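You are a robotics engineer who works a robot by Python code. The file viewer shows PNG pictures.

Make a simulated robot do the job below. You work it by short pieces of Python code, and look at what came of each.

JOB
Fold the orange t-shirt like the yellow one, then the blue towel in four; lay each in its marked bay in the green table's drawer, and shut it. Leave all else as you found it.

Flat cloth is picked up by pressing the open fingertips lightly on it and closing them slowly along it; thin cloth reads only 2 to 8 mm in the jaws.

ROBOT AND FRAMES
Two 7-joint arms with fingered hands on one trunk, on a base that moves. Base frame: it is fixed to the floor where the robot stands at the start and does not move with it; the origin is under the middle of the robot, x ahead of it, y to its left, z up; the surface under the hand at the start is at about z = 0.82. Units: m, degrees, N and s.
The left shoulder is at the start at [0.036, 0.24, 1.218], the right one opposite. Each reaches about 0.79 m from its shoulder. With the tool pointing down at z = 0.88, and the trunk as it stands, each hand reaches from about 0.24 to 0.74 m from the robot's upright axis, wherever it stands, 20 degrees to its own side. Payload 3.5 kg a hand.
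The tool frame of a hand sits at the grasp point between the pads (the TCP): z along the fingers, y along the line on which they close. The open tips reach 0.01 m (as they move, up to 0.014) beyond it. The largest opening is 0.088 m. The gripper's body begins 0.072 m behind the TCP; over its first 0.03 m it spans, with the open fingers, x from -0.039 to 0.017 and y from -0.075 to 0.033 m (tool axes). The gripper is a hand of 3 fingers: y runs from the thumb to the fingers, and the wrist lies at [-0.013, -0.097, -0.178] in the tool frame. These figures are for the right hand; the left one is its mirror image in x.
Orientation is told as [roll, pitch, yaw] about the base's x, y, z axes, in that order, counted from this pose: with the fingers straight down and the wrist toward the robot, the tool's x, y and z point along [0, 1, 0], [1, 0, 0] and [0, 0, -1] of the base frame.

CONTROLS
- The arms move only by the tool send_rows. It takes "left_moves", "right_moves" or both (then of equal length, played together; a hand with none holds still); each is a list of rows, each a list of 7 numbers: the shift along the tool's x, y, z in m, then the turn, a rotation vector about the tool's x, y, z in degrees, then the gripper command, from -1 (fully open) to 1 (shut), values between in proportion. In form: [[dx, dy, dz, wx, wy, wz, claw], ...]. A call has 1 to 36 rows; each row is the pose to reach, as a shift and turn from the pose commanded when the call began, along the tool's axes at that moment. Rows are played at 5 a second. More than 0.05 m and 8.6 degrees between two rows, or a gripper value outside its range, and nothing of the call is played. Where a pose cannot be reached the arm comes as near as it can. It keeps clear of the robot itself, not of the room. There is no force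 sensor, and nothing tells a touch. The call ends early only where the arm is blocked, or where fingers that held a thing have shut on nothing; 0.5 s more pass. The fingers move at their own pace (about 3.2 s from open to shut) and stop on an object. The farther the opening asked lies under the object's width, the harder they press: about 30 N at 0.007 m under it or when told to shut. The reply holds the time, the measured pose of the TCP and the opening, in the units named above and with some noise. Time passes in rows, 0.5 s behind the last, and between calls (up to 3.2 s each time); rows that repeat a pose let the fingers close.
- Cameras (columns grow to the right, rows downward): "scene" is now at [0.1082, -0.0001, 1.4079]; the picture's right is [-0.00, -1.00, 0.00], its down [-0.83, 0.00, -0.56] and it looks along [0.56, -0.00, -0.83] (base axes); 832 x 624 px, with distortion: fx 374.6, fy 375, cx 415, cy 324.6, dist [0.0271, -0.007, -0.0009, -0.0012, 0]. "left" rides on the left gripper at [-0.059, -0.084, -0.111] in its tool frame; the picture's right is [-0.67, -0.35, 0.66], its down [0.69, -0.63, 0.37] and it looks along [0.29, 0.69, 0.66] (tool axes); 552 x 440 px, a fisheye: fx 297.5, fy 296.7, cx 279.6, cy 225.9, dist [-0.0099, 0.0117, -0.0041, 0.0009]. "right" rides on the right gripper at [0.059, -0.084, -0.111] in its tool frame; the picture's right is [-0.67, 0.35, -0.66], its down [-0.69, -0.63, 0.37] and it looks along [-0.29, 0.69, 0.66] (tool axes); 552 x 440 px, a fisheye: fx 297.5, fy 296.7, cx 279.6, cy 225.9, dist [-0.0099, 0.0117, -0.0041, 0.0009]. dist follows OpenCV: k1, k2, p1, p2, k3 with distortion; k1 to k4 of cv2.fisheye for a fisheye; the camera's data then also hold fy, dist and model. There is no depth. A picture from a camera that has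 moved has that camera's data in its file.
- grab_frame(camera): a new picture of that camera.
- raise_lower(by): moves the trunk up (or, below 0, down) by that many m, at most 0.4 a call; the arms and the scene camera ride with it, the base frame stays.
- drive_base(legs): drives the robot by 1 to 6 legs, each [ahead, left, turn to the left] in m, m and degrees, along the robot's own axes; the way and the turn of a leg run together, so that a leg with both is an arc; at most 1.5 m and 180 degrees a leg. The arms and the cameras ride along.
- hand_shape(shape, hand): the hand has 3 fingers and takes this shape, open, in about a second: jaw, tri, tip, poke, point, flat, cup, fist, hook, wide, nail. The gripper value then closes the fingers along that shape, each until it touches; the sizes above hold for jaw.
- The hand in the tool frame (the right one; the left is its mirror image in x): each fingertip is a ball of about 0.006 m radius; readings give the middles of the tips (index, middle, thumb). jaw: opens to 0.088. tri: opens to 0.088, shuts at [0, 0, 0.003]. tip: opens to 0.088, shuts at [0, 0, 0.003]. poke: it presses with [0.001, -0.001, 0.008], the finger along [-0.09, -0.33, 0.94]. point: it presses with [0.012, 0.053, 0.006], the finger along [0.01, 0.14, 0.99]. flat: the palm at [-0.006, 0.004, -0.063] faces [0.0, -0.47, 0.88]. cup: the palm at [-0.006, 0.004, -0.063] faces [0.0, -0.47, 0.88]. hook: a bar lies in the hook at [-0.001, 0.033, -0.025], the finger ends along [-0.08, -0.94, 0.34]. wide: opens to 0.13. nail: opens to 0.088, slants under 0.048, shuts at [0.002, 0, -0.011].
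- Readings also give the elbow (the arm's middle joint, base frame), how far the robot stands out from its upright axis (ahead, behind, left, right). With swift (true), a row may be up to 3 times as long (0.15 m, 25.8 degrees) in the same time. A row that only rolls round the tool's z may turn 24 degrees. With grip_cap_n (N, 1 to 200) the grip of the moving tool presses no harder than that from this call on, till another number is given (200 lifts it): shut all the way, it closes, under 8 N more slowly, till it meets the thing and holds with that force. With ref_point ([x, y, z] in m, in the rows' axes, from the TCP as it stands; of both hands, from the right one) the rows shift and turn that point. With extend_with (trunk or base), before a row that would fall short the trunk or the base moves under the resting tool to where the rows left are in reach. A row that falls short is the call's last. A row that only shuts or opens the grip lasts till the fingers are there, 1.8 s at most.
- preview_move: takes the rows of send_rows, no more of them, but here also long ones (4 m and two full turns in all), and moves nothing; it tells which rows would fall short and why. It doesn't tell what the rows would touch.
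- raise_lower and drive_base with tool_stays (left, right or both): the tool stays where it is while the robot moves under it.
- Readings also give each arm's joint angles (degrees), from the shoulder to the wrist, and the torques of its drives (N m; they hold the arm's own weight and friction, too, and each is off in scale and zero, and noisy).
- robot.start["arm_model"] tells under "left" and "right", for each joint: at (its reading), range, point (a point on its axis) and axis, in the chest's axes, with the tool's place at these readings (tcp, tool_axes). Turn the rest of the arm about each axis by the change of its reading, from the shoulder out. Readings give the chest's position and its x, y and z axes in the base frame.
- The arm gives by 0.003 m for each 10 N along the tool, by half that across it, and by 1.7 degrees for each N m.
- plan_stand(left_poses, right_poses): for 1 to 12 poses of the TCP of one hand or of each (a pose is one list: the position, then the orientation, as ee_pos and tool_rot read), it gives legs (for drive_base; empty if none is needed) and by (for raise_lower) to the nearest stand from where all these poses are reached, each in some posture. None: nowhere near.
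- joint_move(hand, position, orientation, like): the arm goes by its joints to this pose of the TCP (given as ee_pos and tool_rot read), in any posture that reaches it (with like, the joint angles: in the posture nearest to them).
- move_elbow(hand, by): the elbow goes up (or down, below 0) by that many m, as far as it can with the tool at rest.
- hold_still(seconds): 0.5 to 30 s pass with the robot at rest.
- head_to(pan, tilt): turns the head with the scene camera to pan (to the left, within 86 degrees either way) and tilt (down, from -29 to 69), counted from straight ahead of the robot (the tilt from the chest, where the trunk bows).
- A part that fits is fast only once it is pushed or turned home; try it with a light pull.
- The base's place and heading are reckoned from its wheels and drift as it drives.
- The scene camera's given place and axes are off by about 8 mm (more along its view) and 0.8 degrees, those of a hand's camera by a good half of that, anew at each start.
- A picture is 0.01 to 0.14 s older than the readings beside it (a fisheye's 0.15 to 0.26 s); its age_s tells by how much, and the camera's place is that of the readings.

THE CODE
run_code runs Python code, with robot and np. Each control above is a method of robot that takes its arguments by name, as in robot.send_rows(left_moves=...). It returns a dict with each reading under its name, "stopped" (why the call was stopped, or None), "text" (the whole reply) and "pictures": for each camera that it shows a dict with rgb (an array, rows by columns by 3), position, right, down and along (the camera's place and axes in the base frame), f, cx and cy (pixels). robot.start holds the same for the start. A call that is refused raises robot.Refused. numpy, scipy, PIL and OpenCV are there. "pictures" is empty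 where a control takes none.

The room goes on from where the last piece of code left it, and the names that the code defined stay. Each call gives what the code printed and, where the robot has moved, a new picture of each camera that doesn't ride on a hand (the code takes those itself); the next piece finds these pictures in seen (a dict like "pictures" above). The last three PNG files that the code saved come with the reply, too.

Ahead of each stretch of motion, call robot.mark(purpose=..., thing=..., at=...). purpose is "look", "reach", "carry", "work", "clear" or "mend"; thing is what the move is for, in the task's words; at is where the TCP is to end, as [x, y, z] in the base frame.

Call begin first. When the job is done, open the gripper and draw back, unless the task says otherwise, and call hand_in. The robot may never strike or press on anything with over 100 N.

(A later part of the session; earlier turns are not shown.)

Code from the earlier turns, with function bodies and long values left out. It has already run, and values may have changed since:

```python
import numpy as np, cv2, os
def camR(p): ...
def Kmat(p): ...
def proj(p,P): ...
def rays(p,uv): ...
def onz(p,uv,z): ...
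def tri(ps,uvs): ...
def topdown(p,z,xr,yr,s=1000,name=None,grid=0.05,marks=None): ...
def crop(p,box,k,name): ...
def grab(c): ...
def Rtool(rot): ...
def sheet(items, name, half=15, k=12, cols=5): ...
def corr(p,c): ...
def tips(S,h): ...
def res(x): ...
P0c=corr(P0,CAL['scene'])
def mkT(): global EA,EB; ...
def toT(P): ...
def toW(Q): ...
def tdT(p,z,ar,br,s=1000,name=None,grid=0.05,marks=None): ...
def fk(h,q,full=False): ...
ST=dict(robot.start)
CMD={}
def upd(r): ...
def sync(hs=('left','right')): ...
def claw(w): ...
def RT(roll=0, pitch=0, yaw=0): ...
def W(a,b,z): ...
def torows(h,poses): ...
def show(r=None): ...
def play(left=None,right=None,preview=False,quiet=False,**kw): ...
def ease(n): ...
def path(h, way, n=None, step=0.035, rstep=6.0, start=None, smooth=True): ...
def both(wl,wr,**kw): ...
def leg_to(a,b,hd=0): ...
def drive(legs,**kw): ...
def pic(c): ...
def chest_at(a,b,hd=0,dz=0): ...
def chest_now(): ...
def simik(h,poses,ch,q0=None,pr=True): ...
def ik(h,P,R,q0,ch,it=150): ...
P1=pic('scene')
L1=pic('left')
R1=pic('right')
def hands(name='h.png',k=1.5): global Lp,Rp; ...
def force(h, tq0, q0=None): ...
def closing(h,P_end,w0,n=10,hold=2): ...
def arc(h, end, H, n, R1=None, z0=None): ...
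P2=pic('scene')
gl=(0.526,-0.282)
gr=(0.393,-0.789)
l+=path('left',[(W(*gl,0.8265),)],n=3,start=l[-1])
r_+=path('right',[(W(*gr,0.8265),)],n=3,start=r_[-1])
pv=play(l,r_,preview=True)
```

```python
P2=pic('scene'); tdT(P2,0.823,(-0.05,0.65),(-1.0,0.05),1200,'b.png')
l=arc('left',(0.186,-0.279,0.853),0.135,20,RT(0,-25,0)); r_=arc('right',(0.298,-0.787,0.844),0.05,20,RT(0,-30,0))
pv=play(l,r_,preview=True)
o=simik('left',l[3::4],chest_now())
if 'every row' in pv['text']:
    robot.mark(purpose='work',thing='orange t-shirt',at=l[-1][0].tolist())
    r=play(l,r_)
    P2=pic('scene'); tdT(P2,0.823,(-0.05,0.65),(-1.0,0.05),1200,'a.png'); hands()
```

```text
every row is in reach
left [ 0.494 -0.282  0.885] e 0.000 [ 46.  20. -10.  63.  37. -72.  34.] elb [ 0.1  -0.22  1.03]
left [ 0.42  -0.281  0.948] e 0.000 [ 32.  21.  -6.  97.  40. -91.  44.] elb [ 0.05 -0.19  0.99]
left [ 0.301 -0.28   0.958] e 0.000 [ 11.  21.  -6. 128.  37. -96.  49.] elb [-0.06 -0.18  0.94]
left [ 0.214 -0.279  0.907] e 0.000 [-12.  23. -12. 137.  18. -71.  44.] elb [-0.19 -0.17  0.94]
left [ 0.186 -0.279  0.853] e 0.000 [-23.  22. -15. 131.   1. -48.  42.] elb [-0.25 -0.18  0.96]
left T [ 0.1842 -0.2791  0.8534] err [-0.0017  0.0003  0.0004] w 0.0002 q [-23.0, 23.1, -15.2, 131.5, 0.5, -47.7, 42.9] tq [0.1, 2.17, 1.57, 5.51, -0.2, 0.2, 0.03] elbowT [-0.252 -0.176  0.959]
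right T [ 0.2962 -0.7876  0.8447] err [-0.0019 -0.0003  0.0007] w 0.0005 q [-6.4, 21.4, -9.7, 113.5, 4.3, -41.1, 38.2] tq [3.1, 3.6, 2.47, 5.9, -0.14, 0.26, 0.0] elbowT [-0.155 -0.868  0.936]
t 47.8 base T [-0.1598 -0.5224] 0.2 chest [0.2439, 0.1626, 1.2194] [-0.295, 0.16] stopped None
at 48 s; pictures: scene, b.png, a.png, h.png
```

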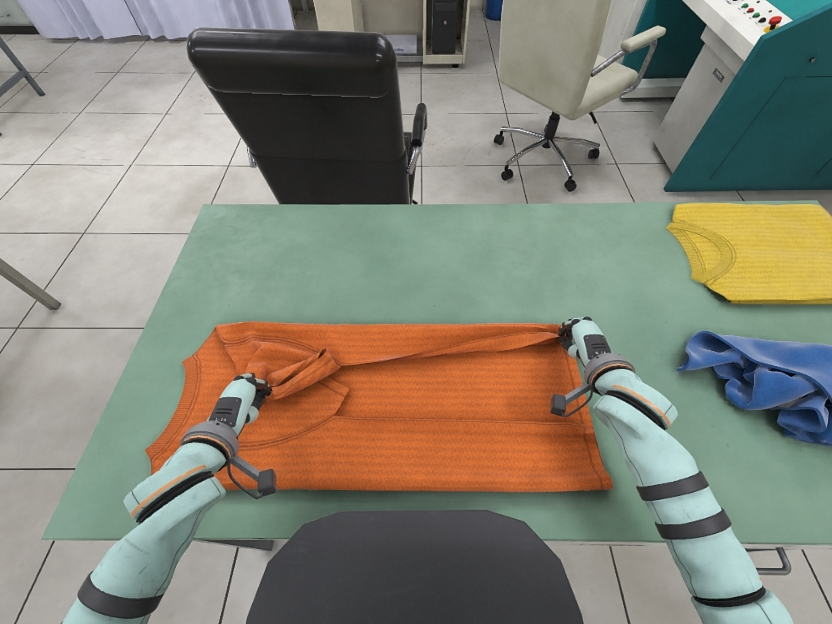

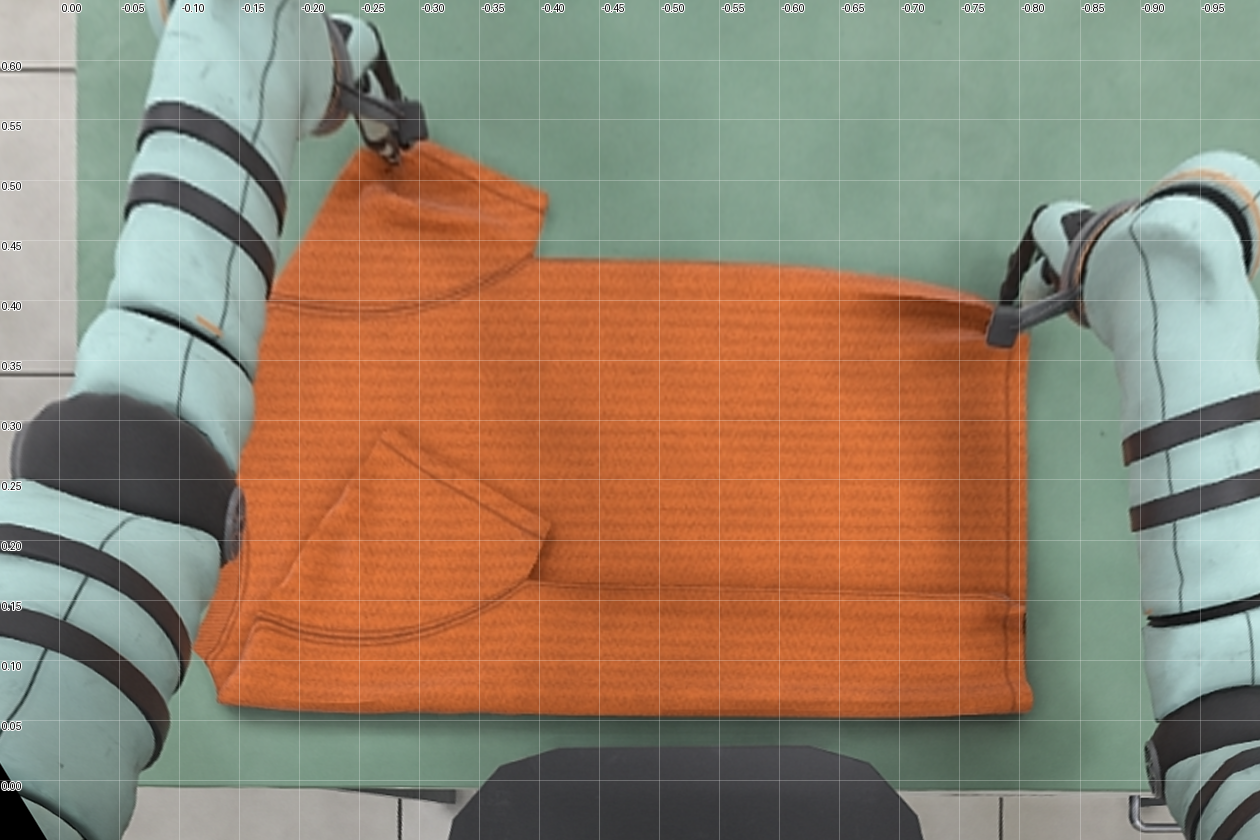

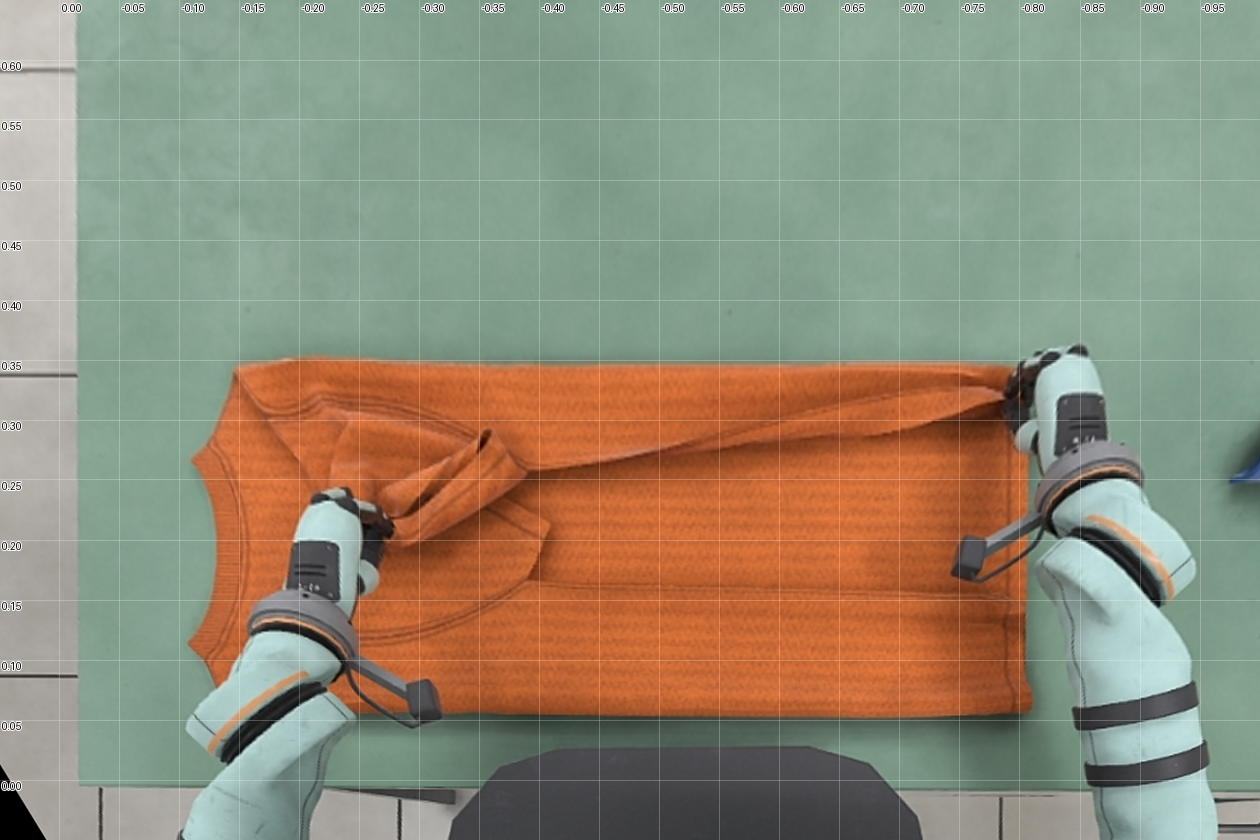

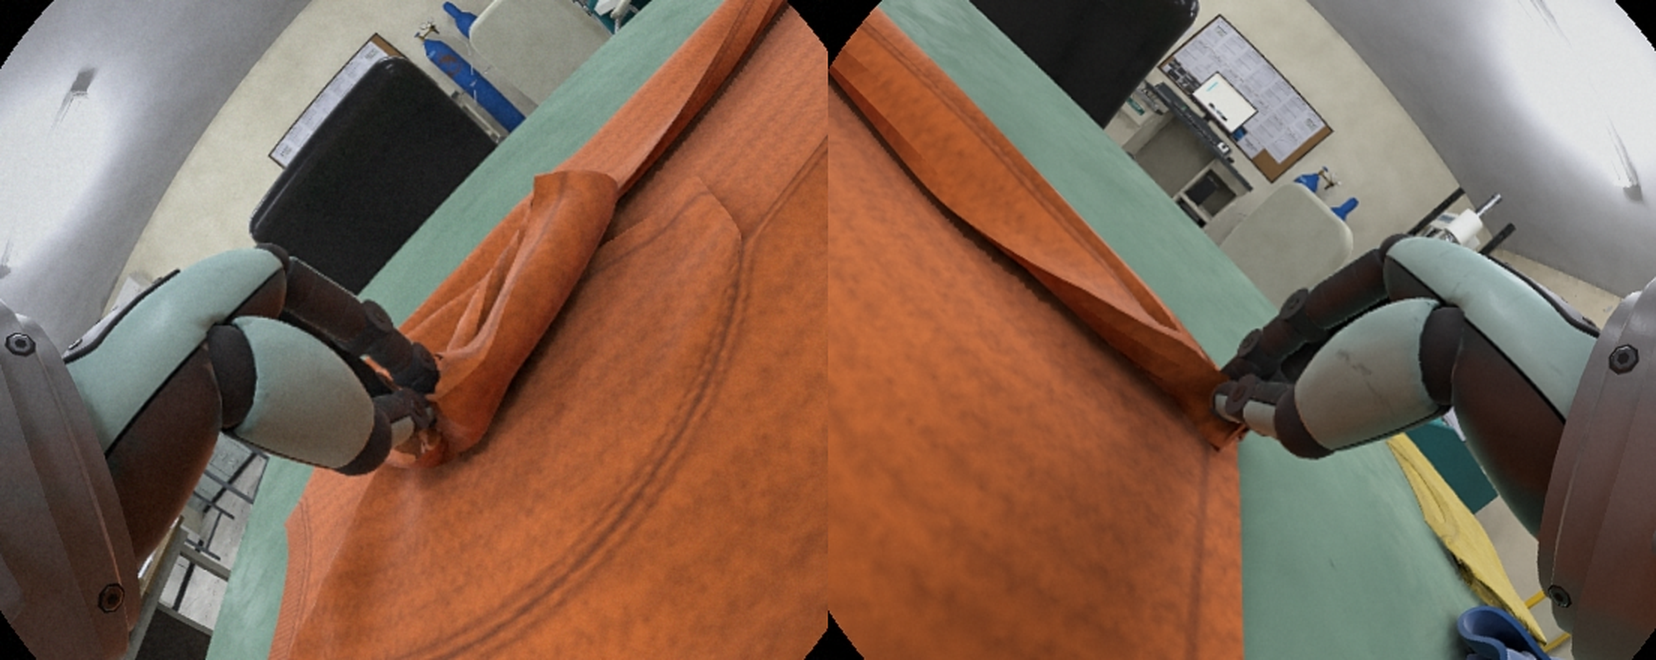

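```python
l=path('left',[(W(0.158,-0.279,0.851),RT(0,-20,0))],n=4); r_=path('right',[(W(0.27,-0.787,0.844),RT(0,-22,0))],n=4)
l+=path('left',[(W(0.163,-0.281,0.846),RT(0,0,0),claw(0.036))],n=7,start=l[-1]); r_+=path('right',[(W(0.268,-0.785,0.841),RT(0,0,0),claw(0.034))],n=7,start=r_[-1])
l+=path('left',[(W(0.125,-0.29,0.847),RT(0,3,0)),(W(0.088,-0.295,0.848),RT(0,0,0)),(W(0.085,-0.295,0.865),RT(0,-8,0)),(W(0.13,-0.31,0.905),RT(0,-10,0))],n=12,start=l[-1])
r_+=path('right',[(W(0.23,-0.783,0.84),RT(0,5,0)),(W(0.195,-0.783,0.842),),(W(0.18,-0.783,0.862),),(W(0.16,-0.79,0.905),RT(0,0,10))],n=12,start=r_[-1])
pv=play(l,r_,preview=True)
o=simik('left',l[2::3],chest_now())
if 'every row' in pv['text']:
    robot.mark(purpose='work',thing='orange t-shirt',at=l[-4][0].tolist())
    r=play(l,r_)
    P2=pic('scene'); tdT(P2,0.828,(-0.05,0.65),(-1.0,0.05),1200,'a.png'); hands()
```

```text
left hand would fall short: row 16, 17, 18, 19, 20, 21, 22, 23 (row 16: joint 4 at its end (1 is at the shoulder); short by 0.006 m and 0.0 degrees; the last pose is in reach with the trunk moved by 0.05 m; with extend_with the robot looks for a place from which the rows are in reach)
left [ 0.164 -0.279  0.851] e 0.000 [-25.  24. -16. 134.   4. -53.  43.] elb [-0.26 -0.17  0.96]
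left [ 0.159 -0.279  0.85 ] e 0.000 [-22.  25. -15. 135.  12. -64.  44.] elb [-0.25 -0.17  0.96]
left [ 0.162 -0.281  0.847] e 0.000 [-15.  23. -13. 135.  28. -84.  47.] elb [-0.21 -0.17  0.95]
left [ 0.154 -0.284  0.846] e 0.000 [-13.  22. -12. 135.  34. -94.  49.] elb [-0.2  -0.18  0.94]
left [ 0.107 -0.293  0.847] e 0.000 [-21.  22. -15. 142.  30. -93.  49.] elb [-0.24 -0.18  0.95]
left [ 0.085 -0.295  0.86 ] e 0.013 [-38. -21.  -1. 143.  27. -74.  -8.] elb [-0.28 -0.4   0.98]
left [ 0.107 -0.302  0.889] e 0.026 [-33. -21.  -3. 143.  24. -75.  -5.] elb [-0.27 -0.4   0.97]
at 48 s; pictures: scene
```

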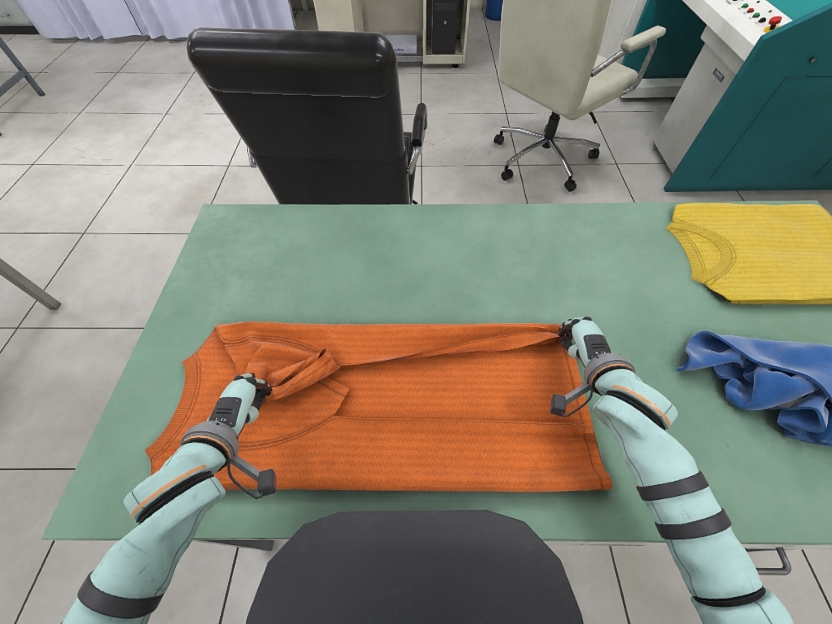

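```python
l=path('left',[(W(0.158,-0.279,0.851),RT(0,-20,0))],n=4); r_=path('right',[(W(0.27,-0.787,0.844),RT(0,-22,0))],n=4)
l+=path('left',[(W(0.163,-0.285,0.847),RT(0,4,0),claw(0.036))],n=7,start=l[-1]); r_+=path('right',[(W(0.268,-0.783,0.841),RT(0,4,0),claw(0.034))],n=7,start=r_[-1])
pv=play(l,r_,preview=True)
if 'every row' in pv['text']:
    robot.mark(purpose='work',thing='orange t-shirt',at=l[-1][0].tolist())
    r=play(l,r_)
    P2=pic('scene'); tdT(P2,0.828,(-0.05,0.65),(-1.0,0.05),1200,'a.png'); hands()
```

```text
every row is in reach
left T [ 0.1614 -0.2852  0.8478] err [-0.0016  0.0001  0.0008] w 0.0357 q [-9.6, 19.8, -10.9, 134.3, 39.2, -101.6, 50.2] tq [2.39, 1.41, 1.5, 5.09, -0.2, 0.14, 0.02] elbowT [-0.179 -0.184  0.934]
right T [ 0.2668 -0.7837  0.8419] err [-0.0013 -0.0005  0.0009] w 0.0331 q [6.9, 24.1, -7.6, 115.3, 44.6, -97.2, 48.5] tq [4.53, 4.26, 2.71, 5.46, -0.17, 0.21, 0.0] elbowT [-0.081 -0.879  0.942]
t 50.7 base T [-0.1598 -0.5224] 0.2 chest [0.2446, 0.1624, 1.2188] [-0.295, 0.16] stopped None
at 51 s; pictures: scene, a.png, h.png
```

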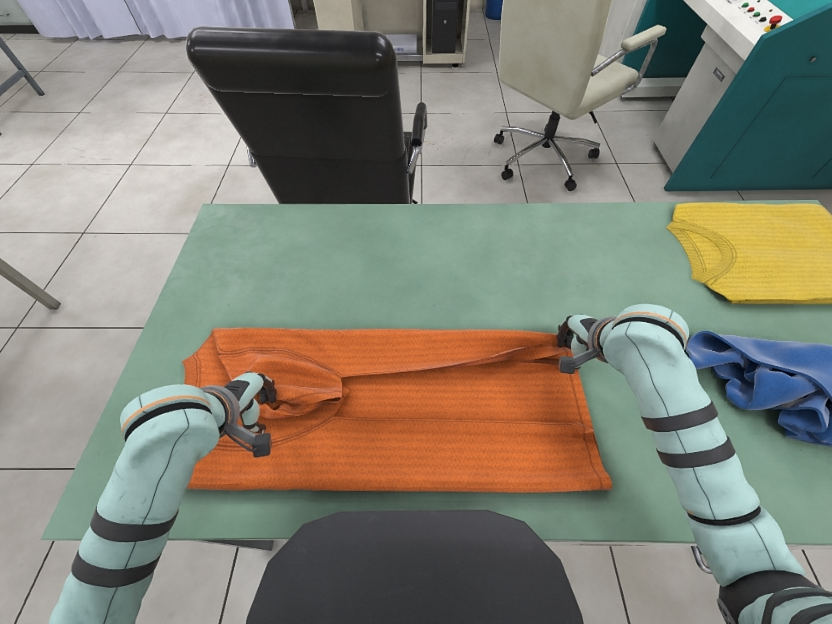

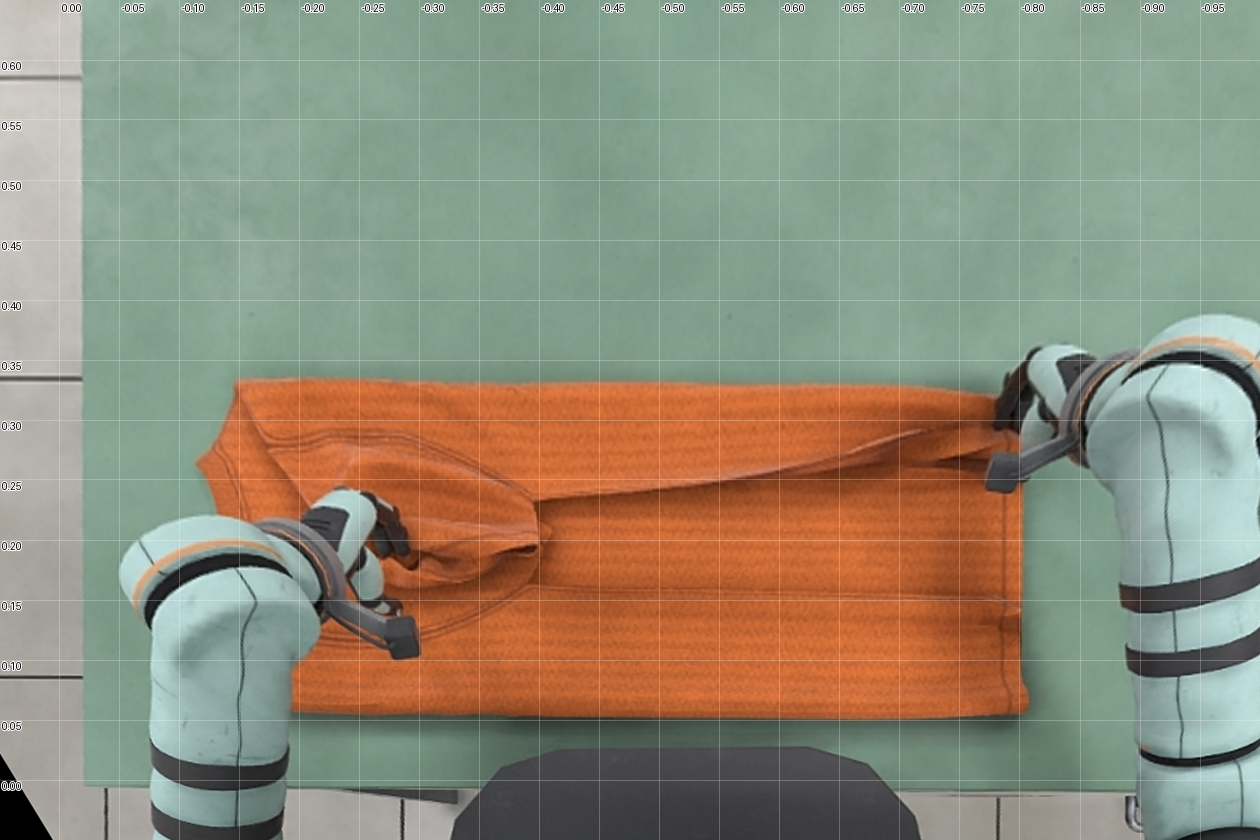

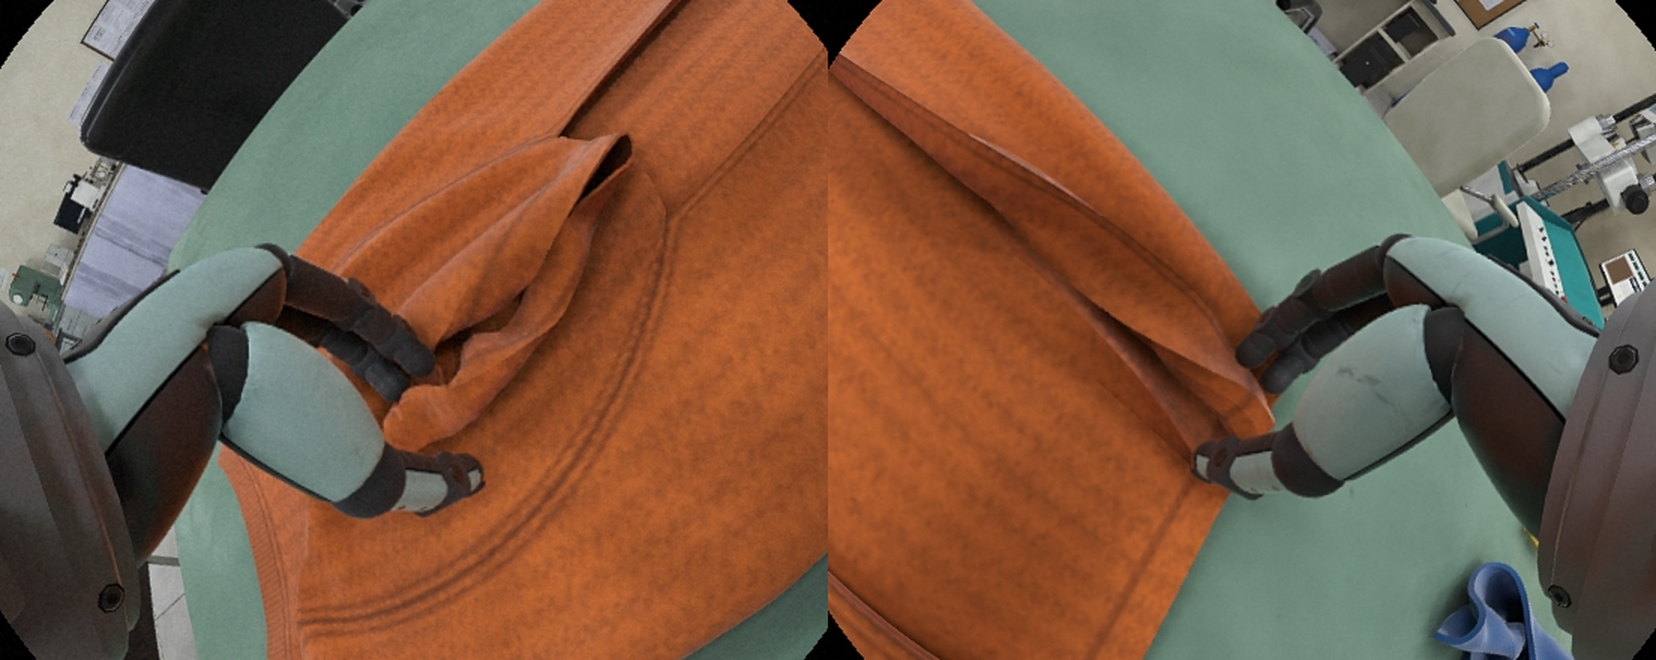

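```python
robot.mark(purpose='work',thing='orange t-shirt',at=W(0.073,-0.285,0.848).tolist())
r=drive([[-0.088,0,0]])
P2=pic('scene'); tdT(P2,0.828,(-0.05,0.65),(-1.0,0.05),1200,'a.png'); hands()
```

```text
left T [ 0.073  -0.286   0.8478] err [0. 0. 0.] w 0.0361 q [-9.7, 19.8, -10.9, 134.3, 39.1, -101.5, 50.2] tq [2.62, 1.33, 1.64, 4.99, -0.11, 0.06, 0.02] elbowT [-0.267 -0.186  0.934]
right T [ 0.1795 -0.7846  0.8421] err [0. 0. 0.] w 0.0334 q [7.1, 24.1, -7.6, 115.0, 44.8, -97.3, 48.5] tq [5.28, 3.59, 2.81, 5.22, -0.08, 0.09, 0.02] elbowT [-0.167 -0.88   0.942]
t 52.4 base T [-0.2464 -0.5242] 0.8 chest [0.1576, 0.1778, 1.2188] [-0.294, 0.16] stopped None
at 53 s; pictures: scene, a.png, h.png
```

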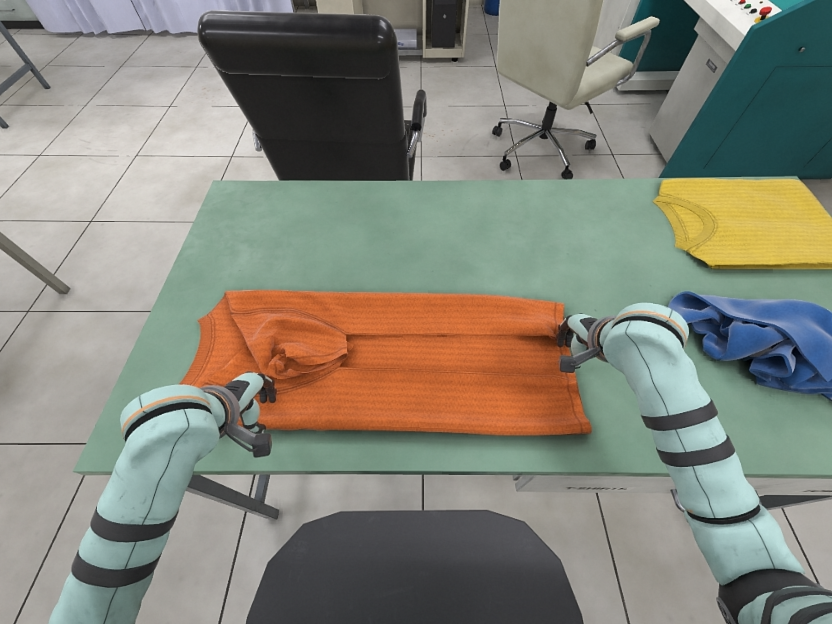

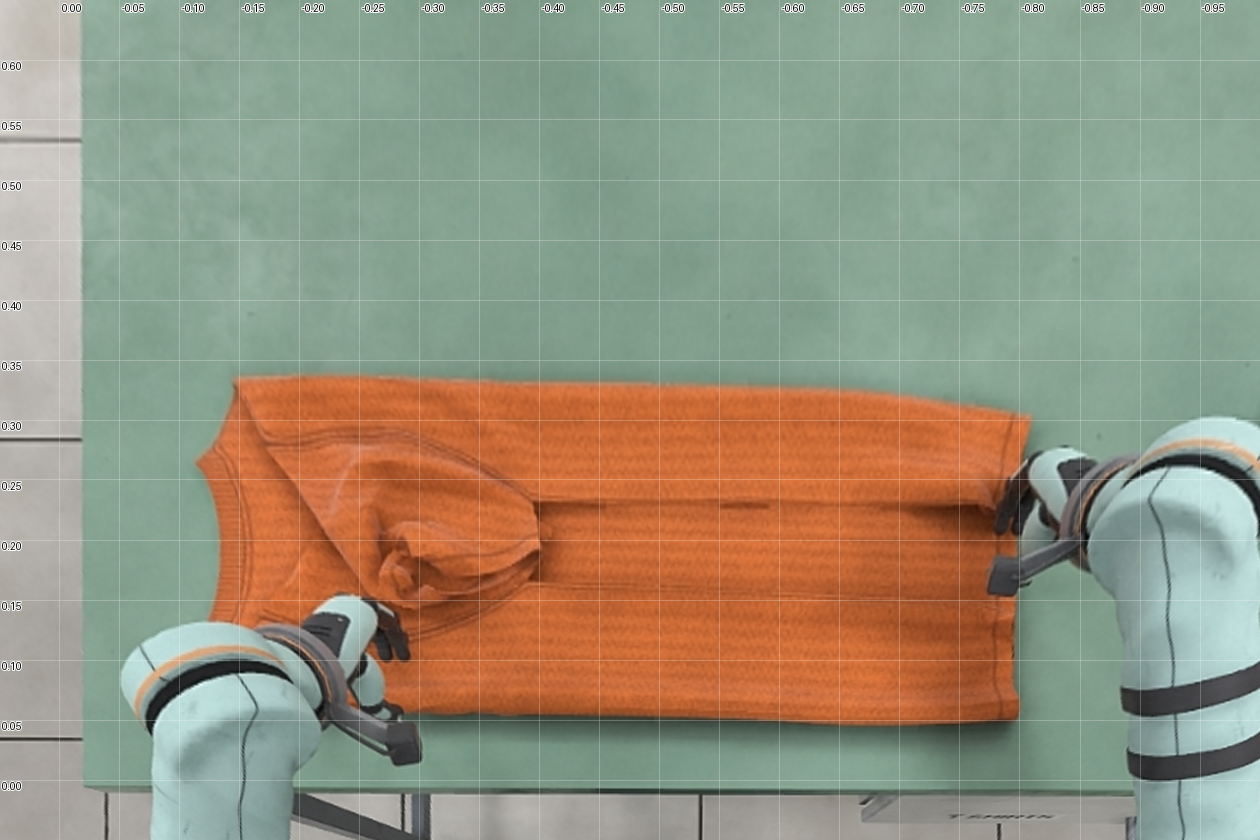

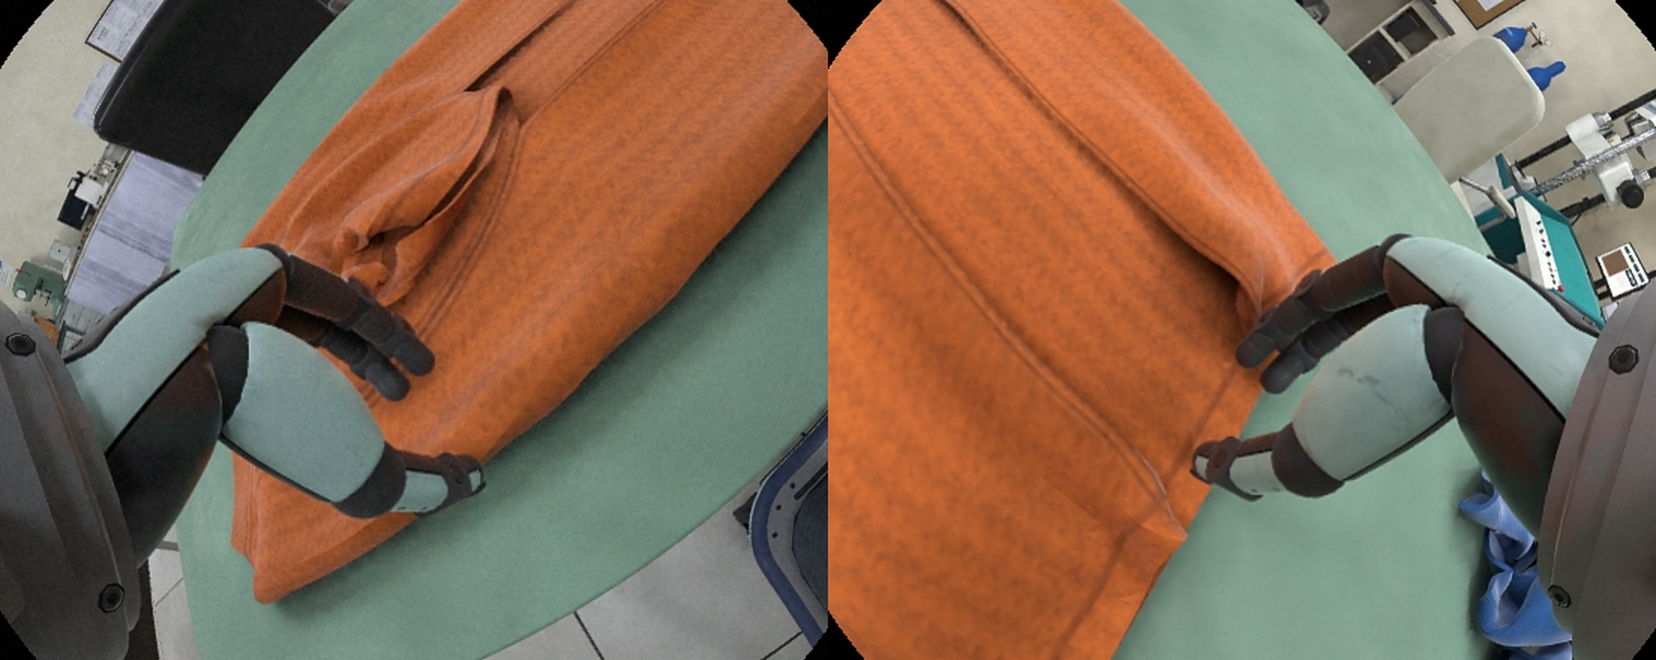

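```python
crop(P2,(235,295,375,395),9,'a.png'); crop(Lp,(190,40,360,230),6,'b.png'); crop(Rp,(180,100,380,300),5,'c.png')
```

```text
at 53 s; pictures: a.png, b.png, c.png
```

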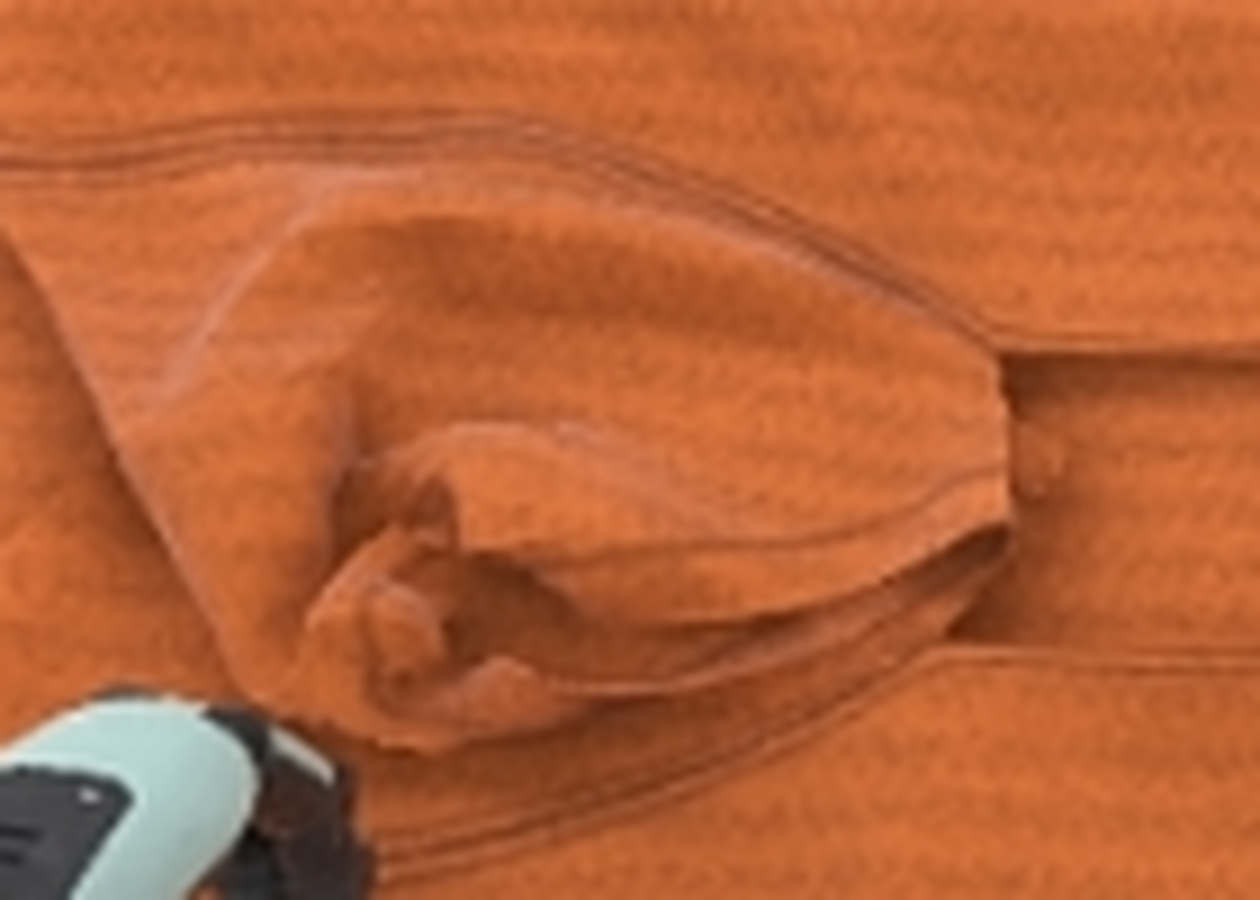

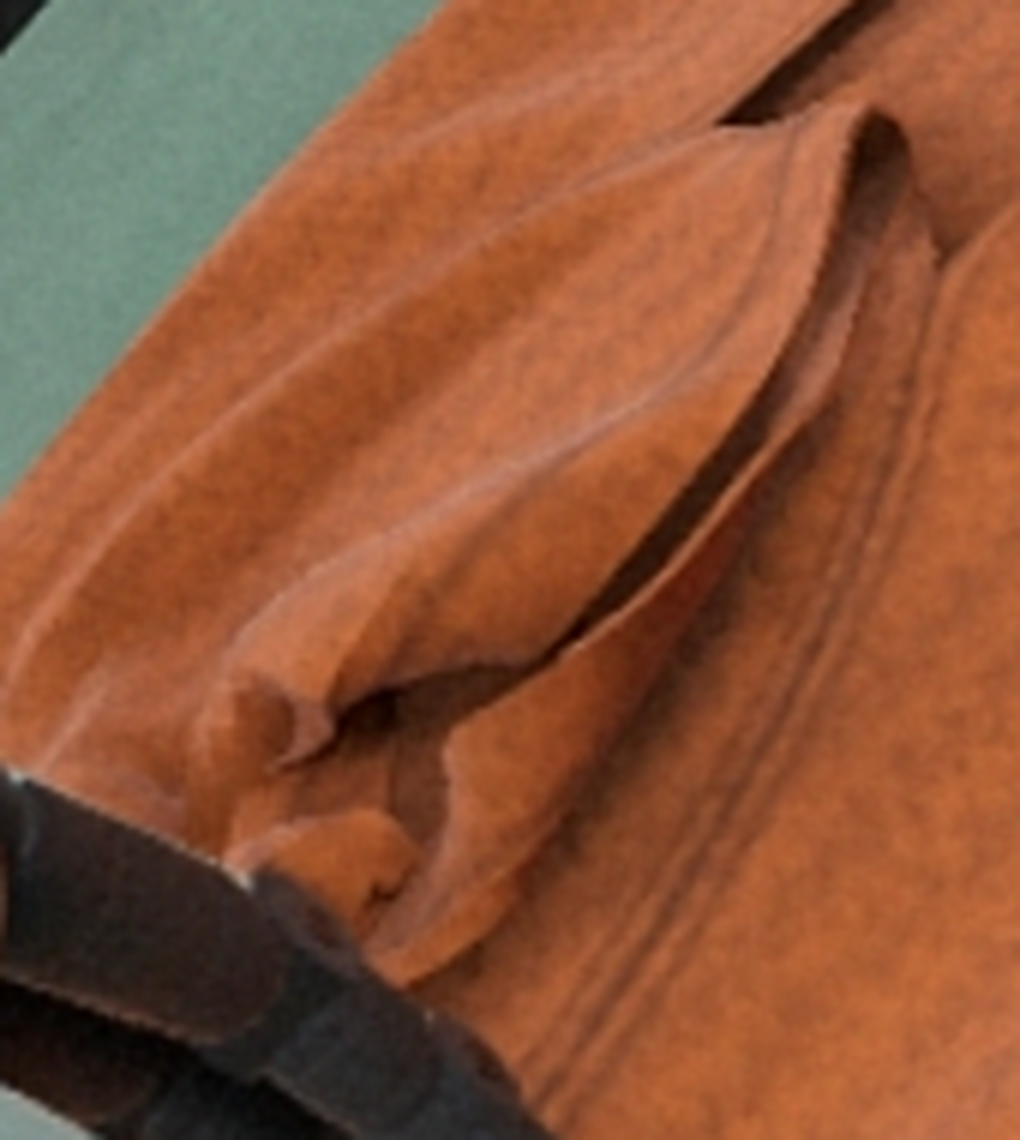

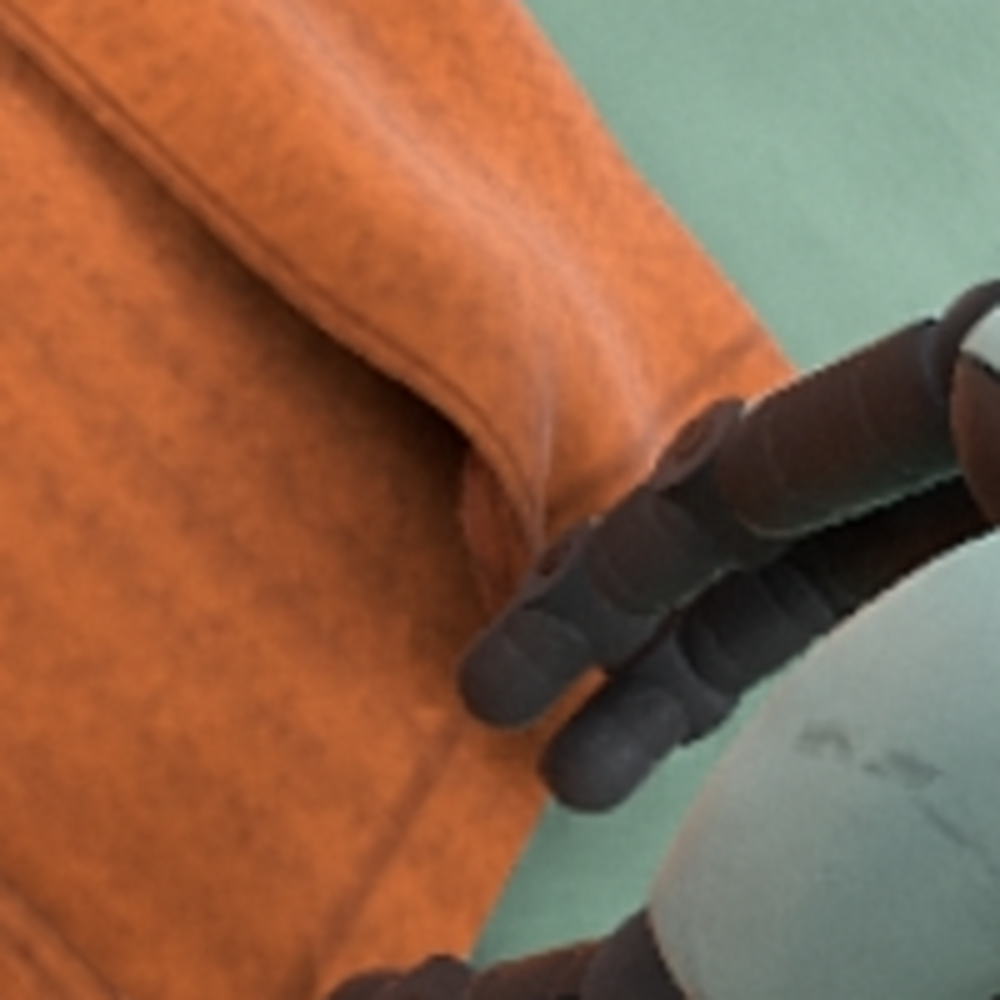

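```python
for s,l_ in [((279,361.2),(251.2,179.5)),((290.6,367.8),(264.5,163.7)),((285.6,355),(244.5,158.7)),((346.5,353),(333.5,57)),((338.5,366.5),(346,83))]:
    X,e=tri([P2,Lp],[s,l_]); print(toT(X)[0],np.round(e,4))
import itertools
def lin(p0,p1,y0,y1,n=6,rp0=(0,0),rp1=(0,0)):
    return [(W(*(np.array(p0)*(1-t)+np.array(p1)*t)),RT(rp0[0]*(1-t)+rp1[0]*t,rp0[1]*(1-t)+rp1[1]*t,y0*(1-t)+y1*t)) for t in np.arange(1,n+1)/n]
ch=chest_at(-0.246,-0.64)
for yl,yr in((-60,60),(-80,80)):
    print(yl,yr)
    ps=lin((0.15,-0.45,0.92),(0.28,-0.785,0.9),0,yl,4)+lin((0.28,-0.785,0.9),(0.28,-0.785,0.83),yl,yl,1)+lin((0.28,-0.785,0.83),(0.28,-0.64,1.0),yl,yl,2)+lin((0.28,-0.64,1.0),(0.28,-0.49,0.85),yl,yl,2)
    o=simik('left',ps,ch)
    ps=lin((0.15,-0.9,0.92),(0.08,-0.785,0.9),0,yr,4)+lin((0.08,-0.785,0.9),(0.08,-0.785,0.83),yr,yr,1)+lin((0.08,-0.785,0.83),(0.08,-0.64,1.0),yr,yr,2)+lin((0.08,-0.64,1.0),(0.08,-0.49,0.85),yr,yr,2)
    o=simik('right',ps,ch)
```

```text
[ 0.1746 -0.2865  0.8282] [0.0033 0.0033]
[ 0.1555 -0.3101  0.8418] [0.0006 0.0006]
[ 0.1808 -0.2979  0.8403] [0.0009 0.0009]
[ 0.186  -0.4009  0.8402] [0.0016 0.0016]
[ 0.1627 -0.3889  0.8333] [0.001 0.001]
-60 60
left [ 0.182 -0.534  0.915] e 0.000 [  18.    8.  -19.  121.   43. -115.   52.] elb [-0.11 -0.37  0.93]
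left [ 0.215 -0.618  0.91 ] e 0.000 [  29.    5.  -25.  106.   46. -105.   42.] elb [-0.06 -0.4   0.95]
left [ 0.248 -0.701  0.905] e 0.000 [ 42.   1. -30.  86.  49. -92.  28.] elb [-0.01 -0.44  0.99]
left [ 0.28  -0.785  0.9  ] e 0.000 [ 59.  -7. -30.  54.  56. -75.   5.] elb [ 0.03 -0.5   1.06]
left [ 0.28  -0.785  0.83 ] e 0.000 [ 58. -10. -32.  40.  54. -60.  -7.] elb [ 0.03 -0.51  1.05]
left [ 0.28  -0.712  0.915] e 0.000 [ 52.   2. -28.  71.  63. -86.   8.] elb [ 0.03 -0.44  1.03]
left [ 0.28 -0.64  1.  ] e 0.000 [  53.   12.  -21.   86.   79. -106.   18.] elb [ 0.04 -0.39  1.04]
left [ 0.28  -0.565  0.925] e 0.000 [ 41.  17. -17.  87.  77. -99.   3.] elb [ 0.   -0.35  1.01]
left [ 0.28 -0.49  0.85] e 0.000 [ 34.  20. -13.  80.  77. -90. -15.] elb [-0.03 -0.32  0.99]
right [ 0.132 -0.871  0.915] e 0.000 [   4.   28.   -7.  133.   60. -107.   47.] elb [-0.18 -1.02  0.95]
right [ 0.115 -0.842  0.91 ] e 0.000 [   4.   30.  -10.  134.   66. -103.   35.] elb [-0.18 -1.03  0.96]
right [ 0.098 -0.814  0.905] e 0.000 [   5.   32.  -13.  133.   73. -101.   24.] elb [-0.18 -1.03  0.96]
right [ 0.08  -0.785  0.9  ] e 0.000 [   7.   33.  -18.  132.   79. -100.   14.] elb [-0.17 -1.03  0.96]
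right [ 0.08  -0.785  0.83 ] e 0.000 [  1.  27. -19. 123.  70. -90.  -2.] elb [-0.2  -1.01  0.94]
right [ 0.08  -0.712  0.915] e 0.000 [  15.   22.  -27.  132.   73. -109.   26.] elb [-0.13 -0.98  0.94]
right [ 0.08 -0.64  1.  ] e 0.000 [  35.   16.  -34.  132.   84. -127.   56.] elb [-0.03 -0.93  0.98]
right [ 0.08  -0.565  0.925] e 0.000 [  29.    6.  -45.  117.   58. -110.   41.] elb [-0.06 -0.88  0.95]
right [ 0.08 -0.49  0.85] e 0.000 [ 30.  -2. -54.  97.  42. -88.  34.] elb [-0.07 -0.83  0.95]
-80 80
left [ 0.182 -0.534  0.915] e 0.000 [  18.   10.  -19.  120.   47. -113.   48.] elb [-0.11 -0.36  0.94]
left [ 0.215 -0.618  0.91 ] e 0.000 [  30.    8.  -25.  105.   53. -102.   33.] elb [-0.05 -0.39  0.96]
left [ 0.248 -0.701  0.905] e 0.000 [ 44.   3. -28.  81.  61. -91.  11.] elb [ 0.   -0.43  1.  ]
left [ 0.28  -0.785  0.9  ] e 0.000 [ 66.  -8. -25.  40.  72. -77. -23.] elb [ 0.05 -0.51  1.09]
left [ 0.28  -0.785  0.83 ] e 0.003 [ 73. -14. -25.  11.  77. -59. -47.] elb [ 0.04 -0.55  1.12]
left [ 0.28  -0.712  0.915] e 0.046 [ 84.  -8. -16.   3.  84. -75. -48.] elb [ 0.07 -0.53  1.18]
left [ 0.28 -0.64  1.  ] e 0.079 [ 91.   2. -11.   3.  89. -94. -42.] elb [ 0.09 -0.5   1.22]
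left [ 0.28  -0.565  0.925] e 0.080 [ 80.   8.  -9.   3.  90. -92. -55.] elb [ 0.1  -0.45  1.17]
left [ 0.28 -0.49  0.85] e 0.063 [ 70.  14.  -8.   3.  90. -89. -69.] elb [ 0.09 -0.4   1.13]
right [ 0.132 -0.871  0.915] e 0.000 [   5.   31.   -6.  132.   64. -104.   42.] elb [-0.18 -1.03  0.96]
right [ 0.115 -0.842  0.91 ] e 0.000 [   5.   34.   -9.  131.   74. -100.   25.] elb [-0.18 -1.04  0.97]
right [ 0.098 -0.814  0.905] e 0.000 [  8.  36. -13. 129.  85. -99.  10.] elb [-0.16 -1.05  0.97]
right [ 0.08  -0.785  0.9  ] e 0.000 [  13.   36.  -19.  126.   95. -102.   -2.] elb [-0.14 -1.05  0.98]
right [ 0.08  -0.785  0.83 ] e 0.000 [  7.  30. -19. 117.  86. -97. -17.] elb [-0.17 -1.02  0.95]
right [ 0.08  -0.712  0.915] e 0.000 [  21.   28.  -28.  126.   89. -106.   10.] elb [-0.1  -1.    0.96]
right [ 0.08 -0.64  1.  ] e 0.000 [  41.   23.  -35.  127.   95. -114.   34.] elb [-0.   -0.95  1.01]
right [ 0.08  -0.565  0.925] e 0.000 [  34.    9.  -43.  113.   74. -105.   22.] elb [-0.04 -0.89  0.97]
right [ 0.08 -0.49  0.85] e 0.000 [ 33.  -2. -50.  92.  57. -87.  10.] elb [-0.06 -0.83  0.96]
at 53 s; pictures: none, as the robot has not moved
```

```python
print('foot L near end',toT(onz(P1,[(287,462)],0.0)),toT(onz(P0c,[(257,443)],0.0)))
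print('foot R',toT(onz(P1,[(668,464)],0.0)),toT(onz(P0c,[(643,519)],0.0)))
for n,a,b in [('footL',(287,460),(257,441)),('footR',(668,461),(643,516)),('drawer ll',(505,404),(442,425)),('handle R',(716,415),(660,476)),('handle R root',(711,400),(658,459)),('towels label',(783,398),(740,473))]:
    X,e=tri([P1,P0c],[a,b]); print(n,toT(X)[0],np.round(e,4))
crop(P1,(480,350,832,480),4,'a.png')
tdT(L1,0.25,(-0.8,0.2),(-1.0,0.1),800,'b.png'); tdT(R1,0.25,(-0.8,0.2),(-1.0,0.1),800,'c.png')
```

```text
foot L near end [[ 0.034  -0.0502  0.    ]] [[ 0.0319 -0.0483  0.    ]]
foot R [[ 0.0284 -1.4238  0.    ]] [[ 0.025  -1.4207  0.    ]]
footL [ 0.0329 -0.0591  0.0299] [0.0006 0.0006]
footR [ 0.0261 -1.3991  0.0451] [0.0015 0.0015]
drawer ll [ 0.0001 -0.7146  0.6353] [0.0002 0.0002]
handle R [-0.0384 -1.1206  0.679 ] [0.0013 0.0013]
handle R root [-0.0105 -1.1174  0.6879] [0.0011 0.0011]
towels label [-0.0147 -1.243   0.7061] [0. 0.]
at 53 s; pictures: a.png, b.png, c.png
```

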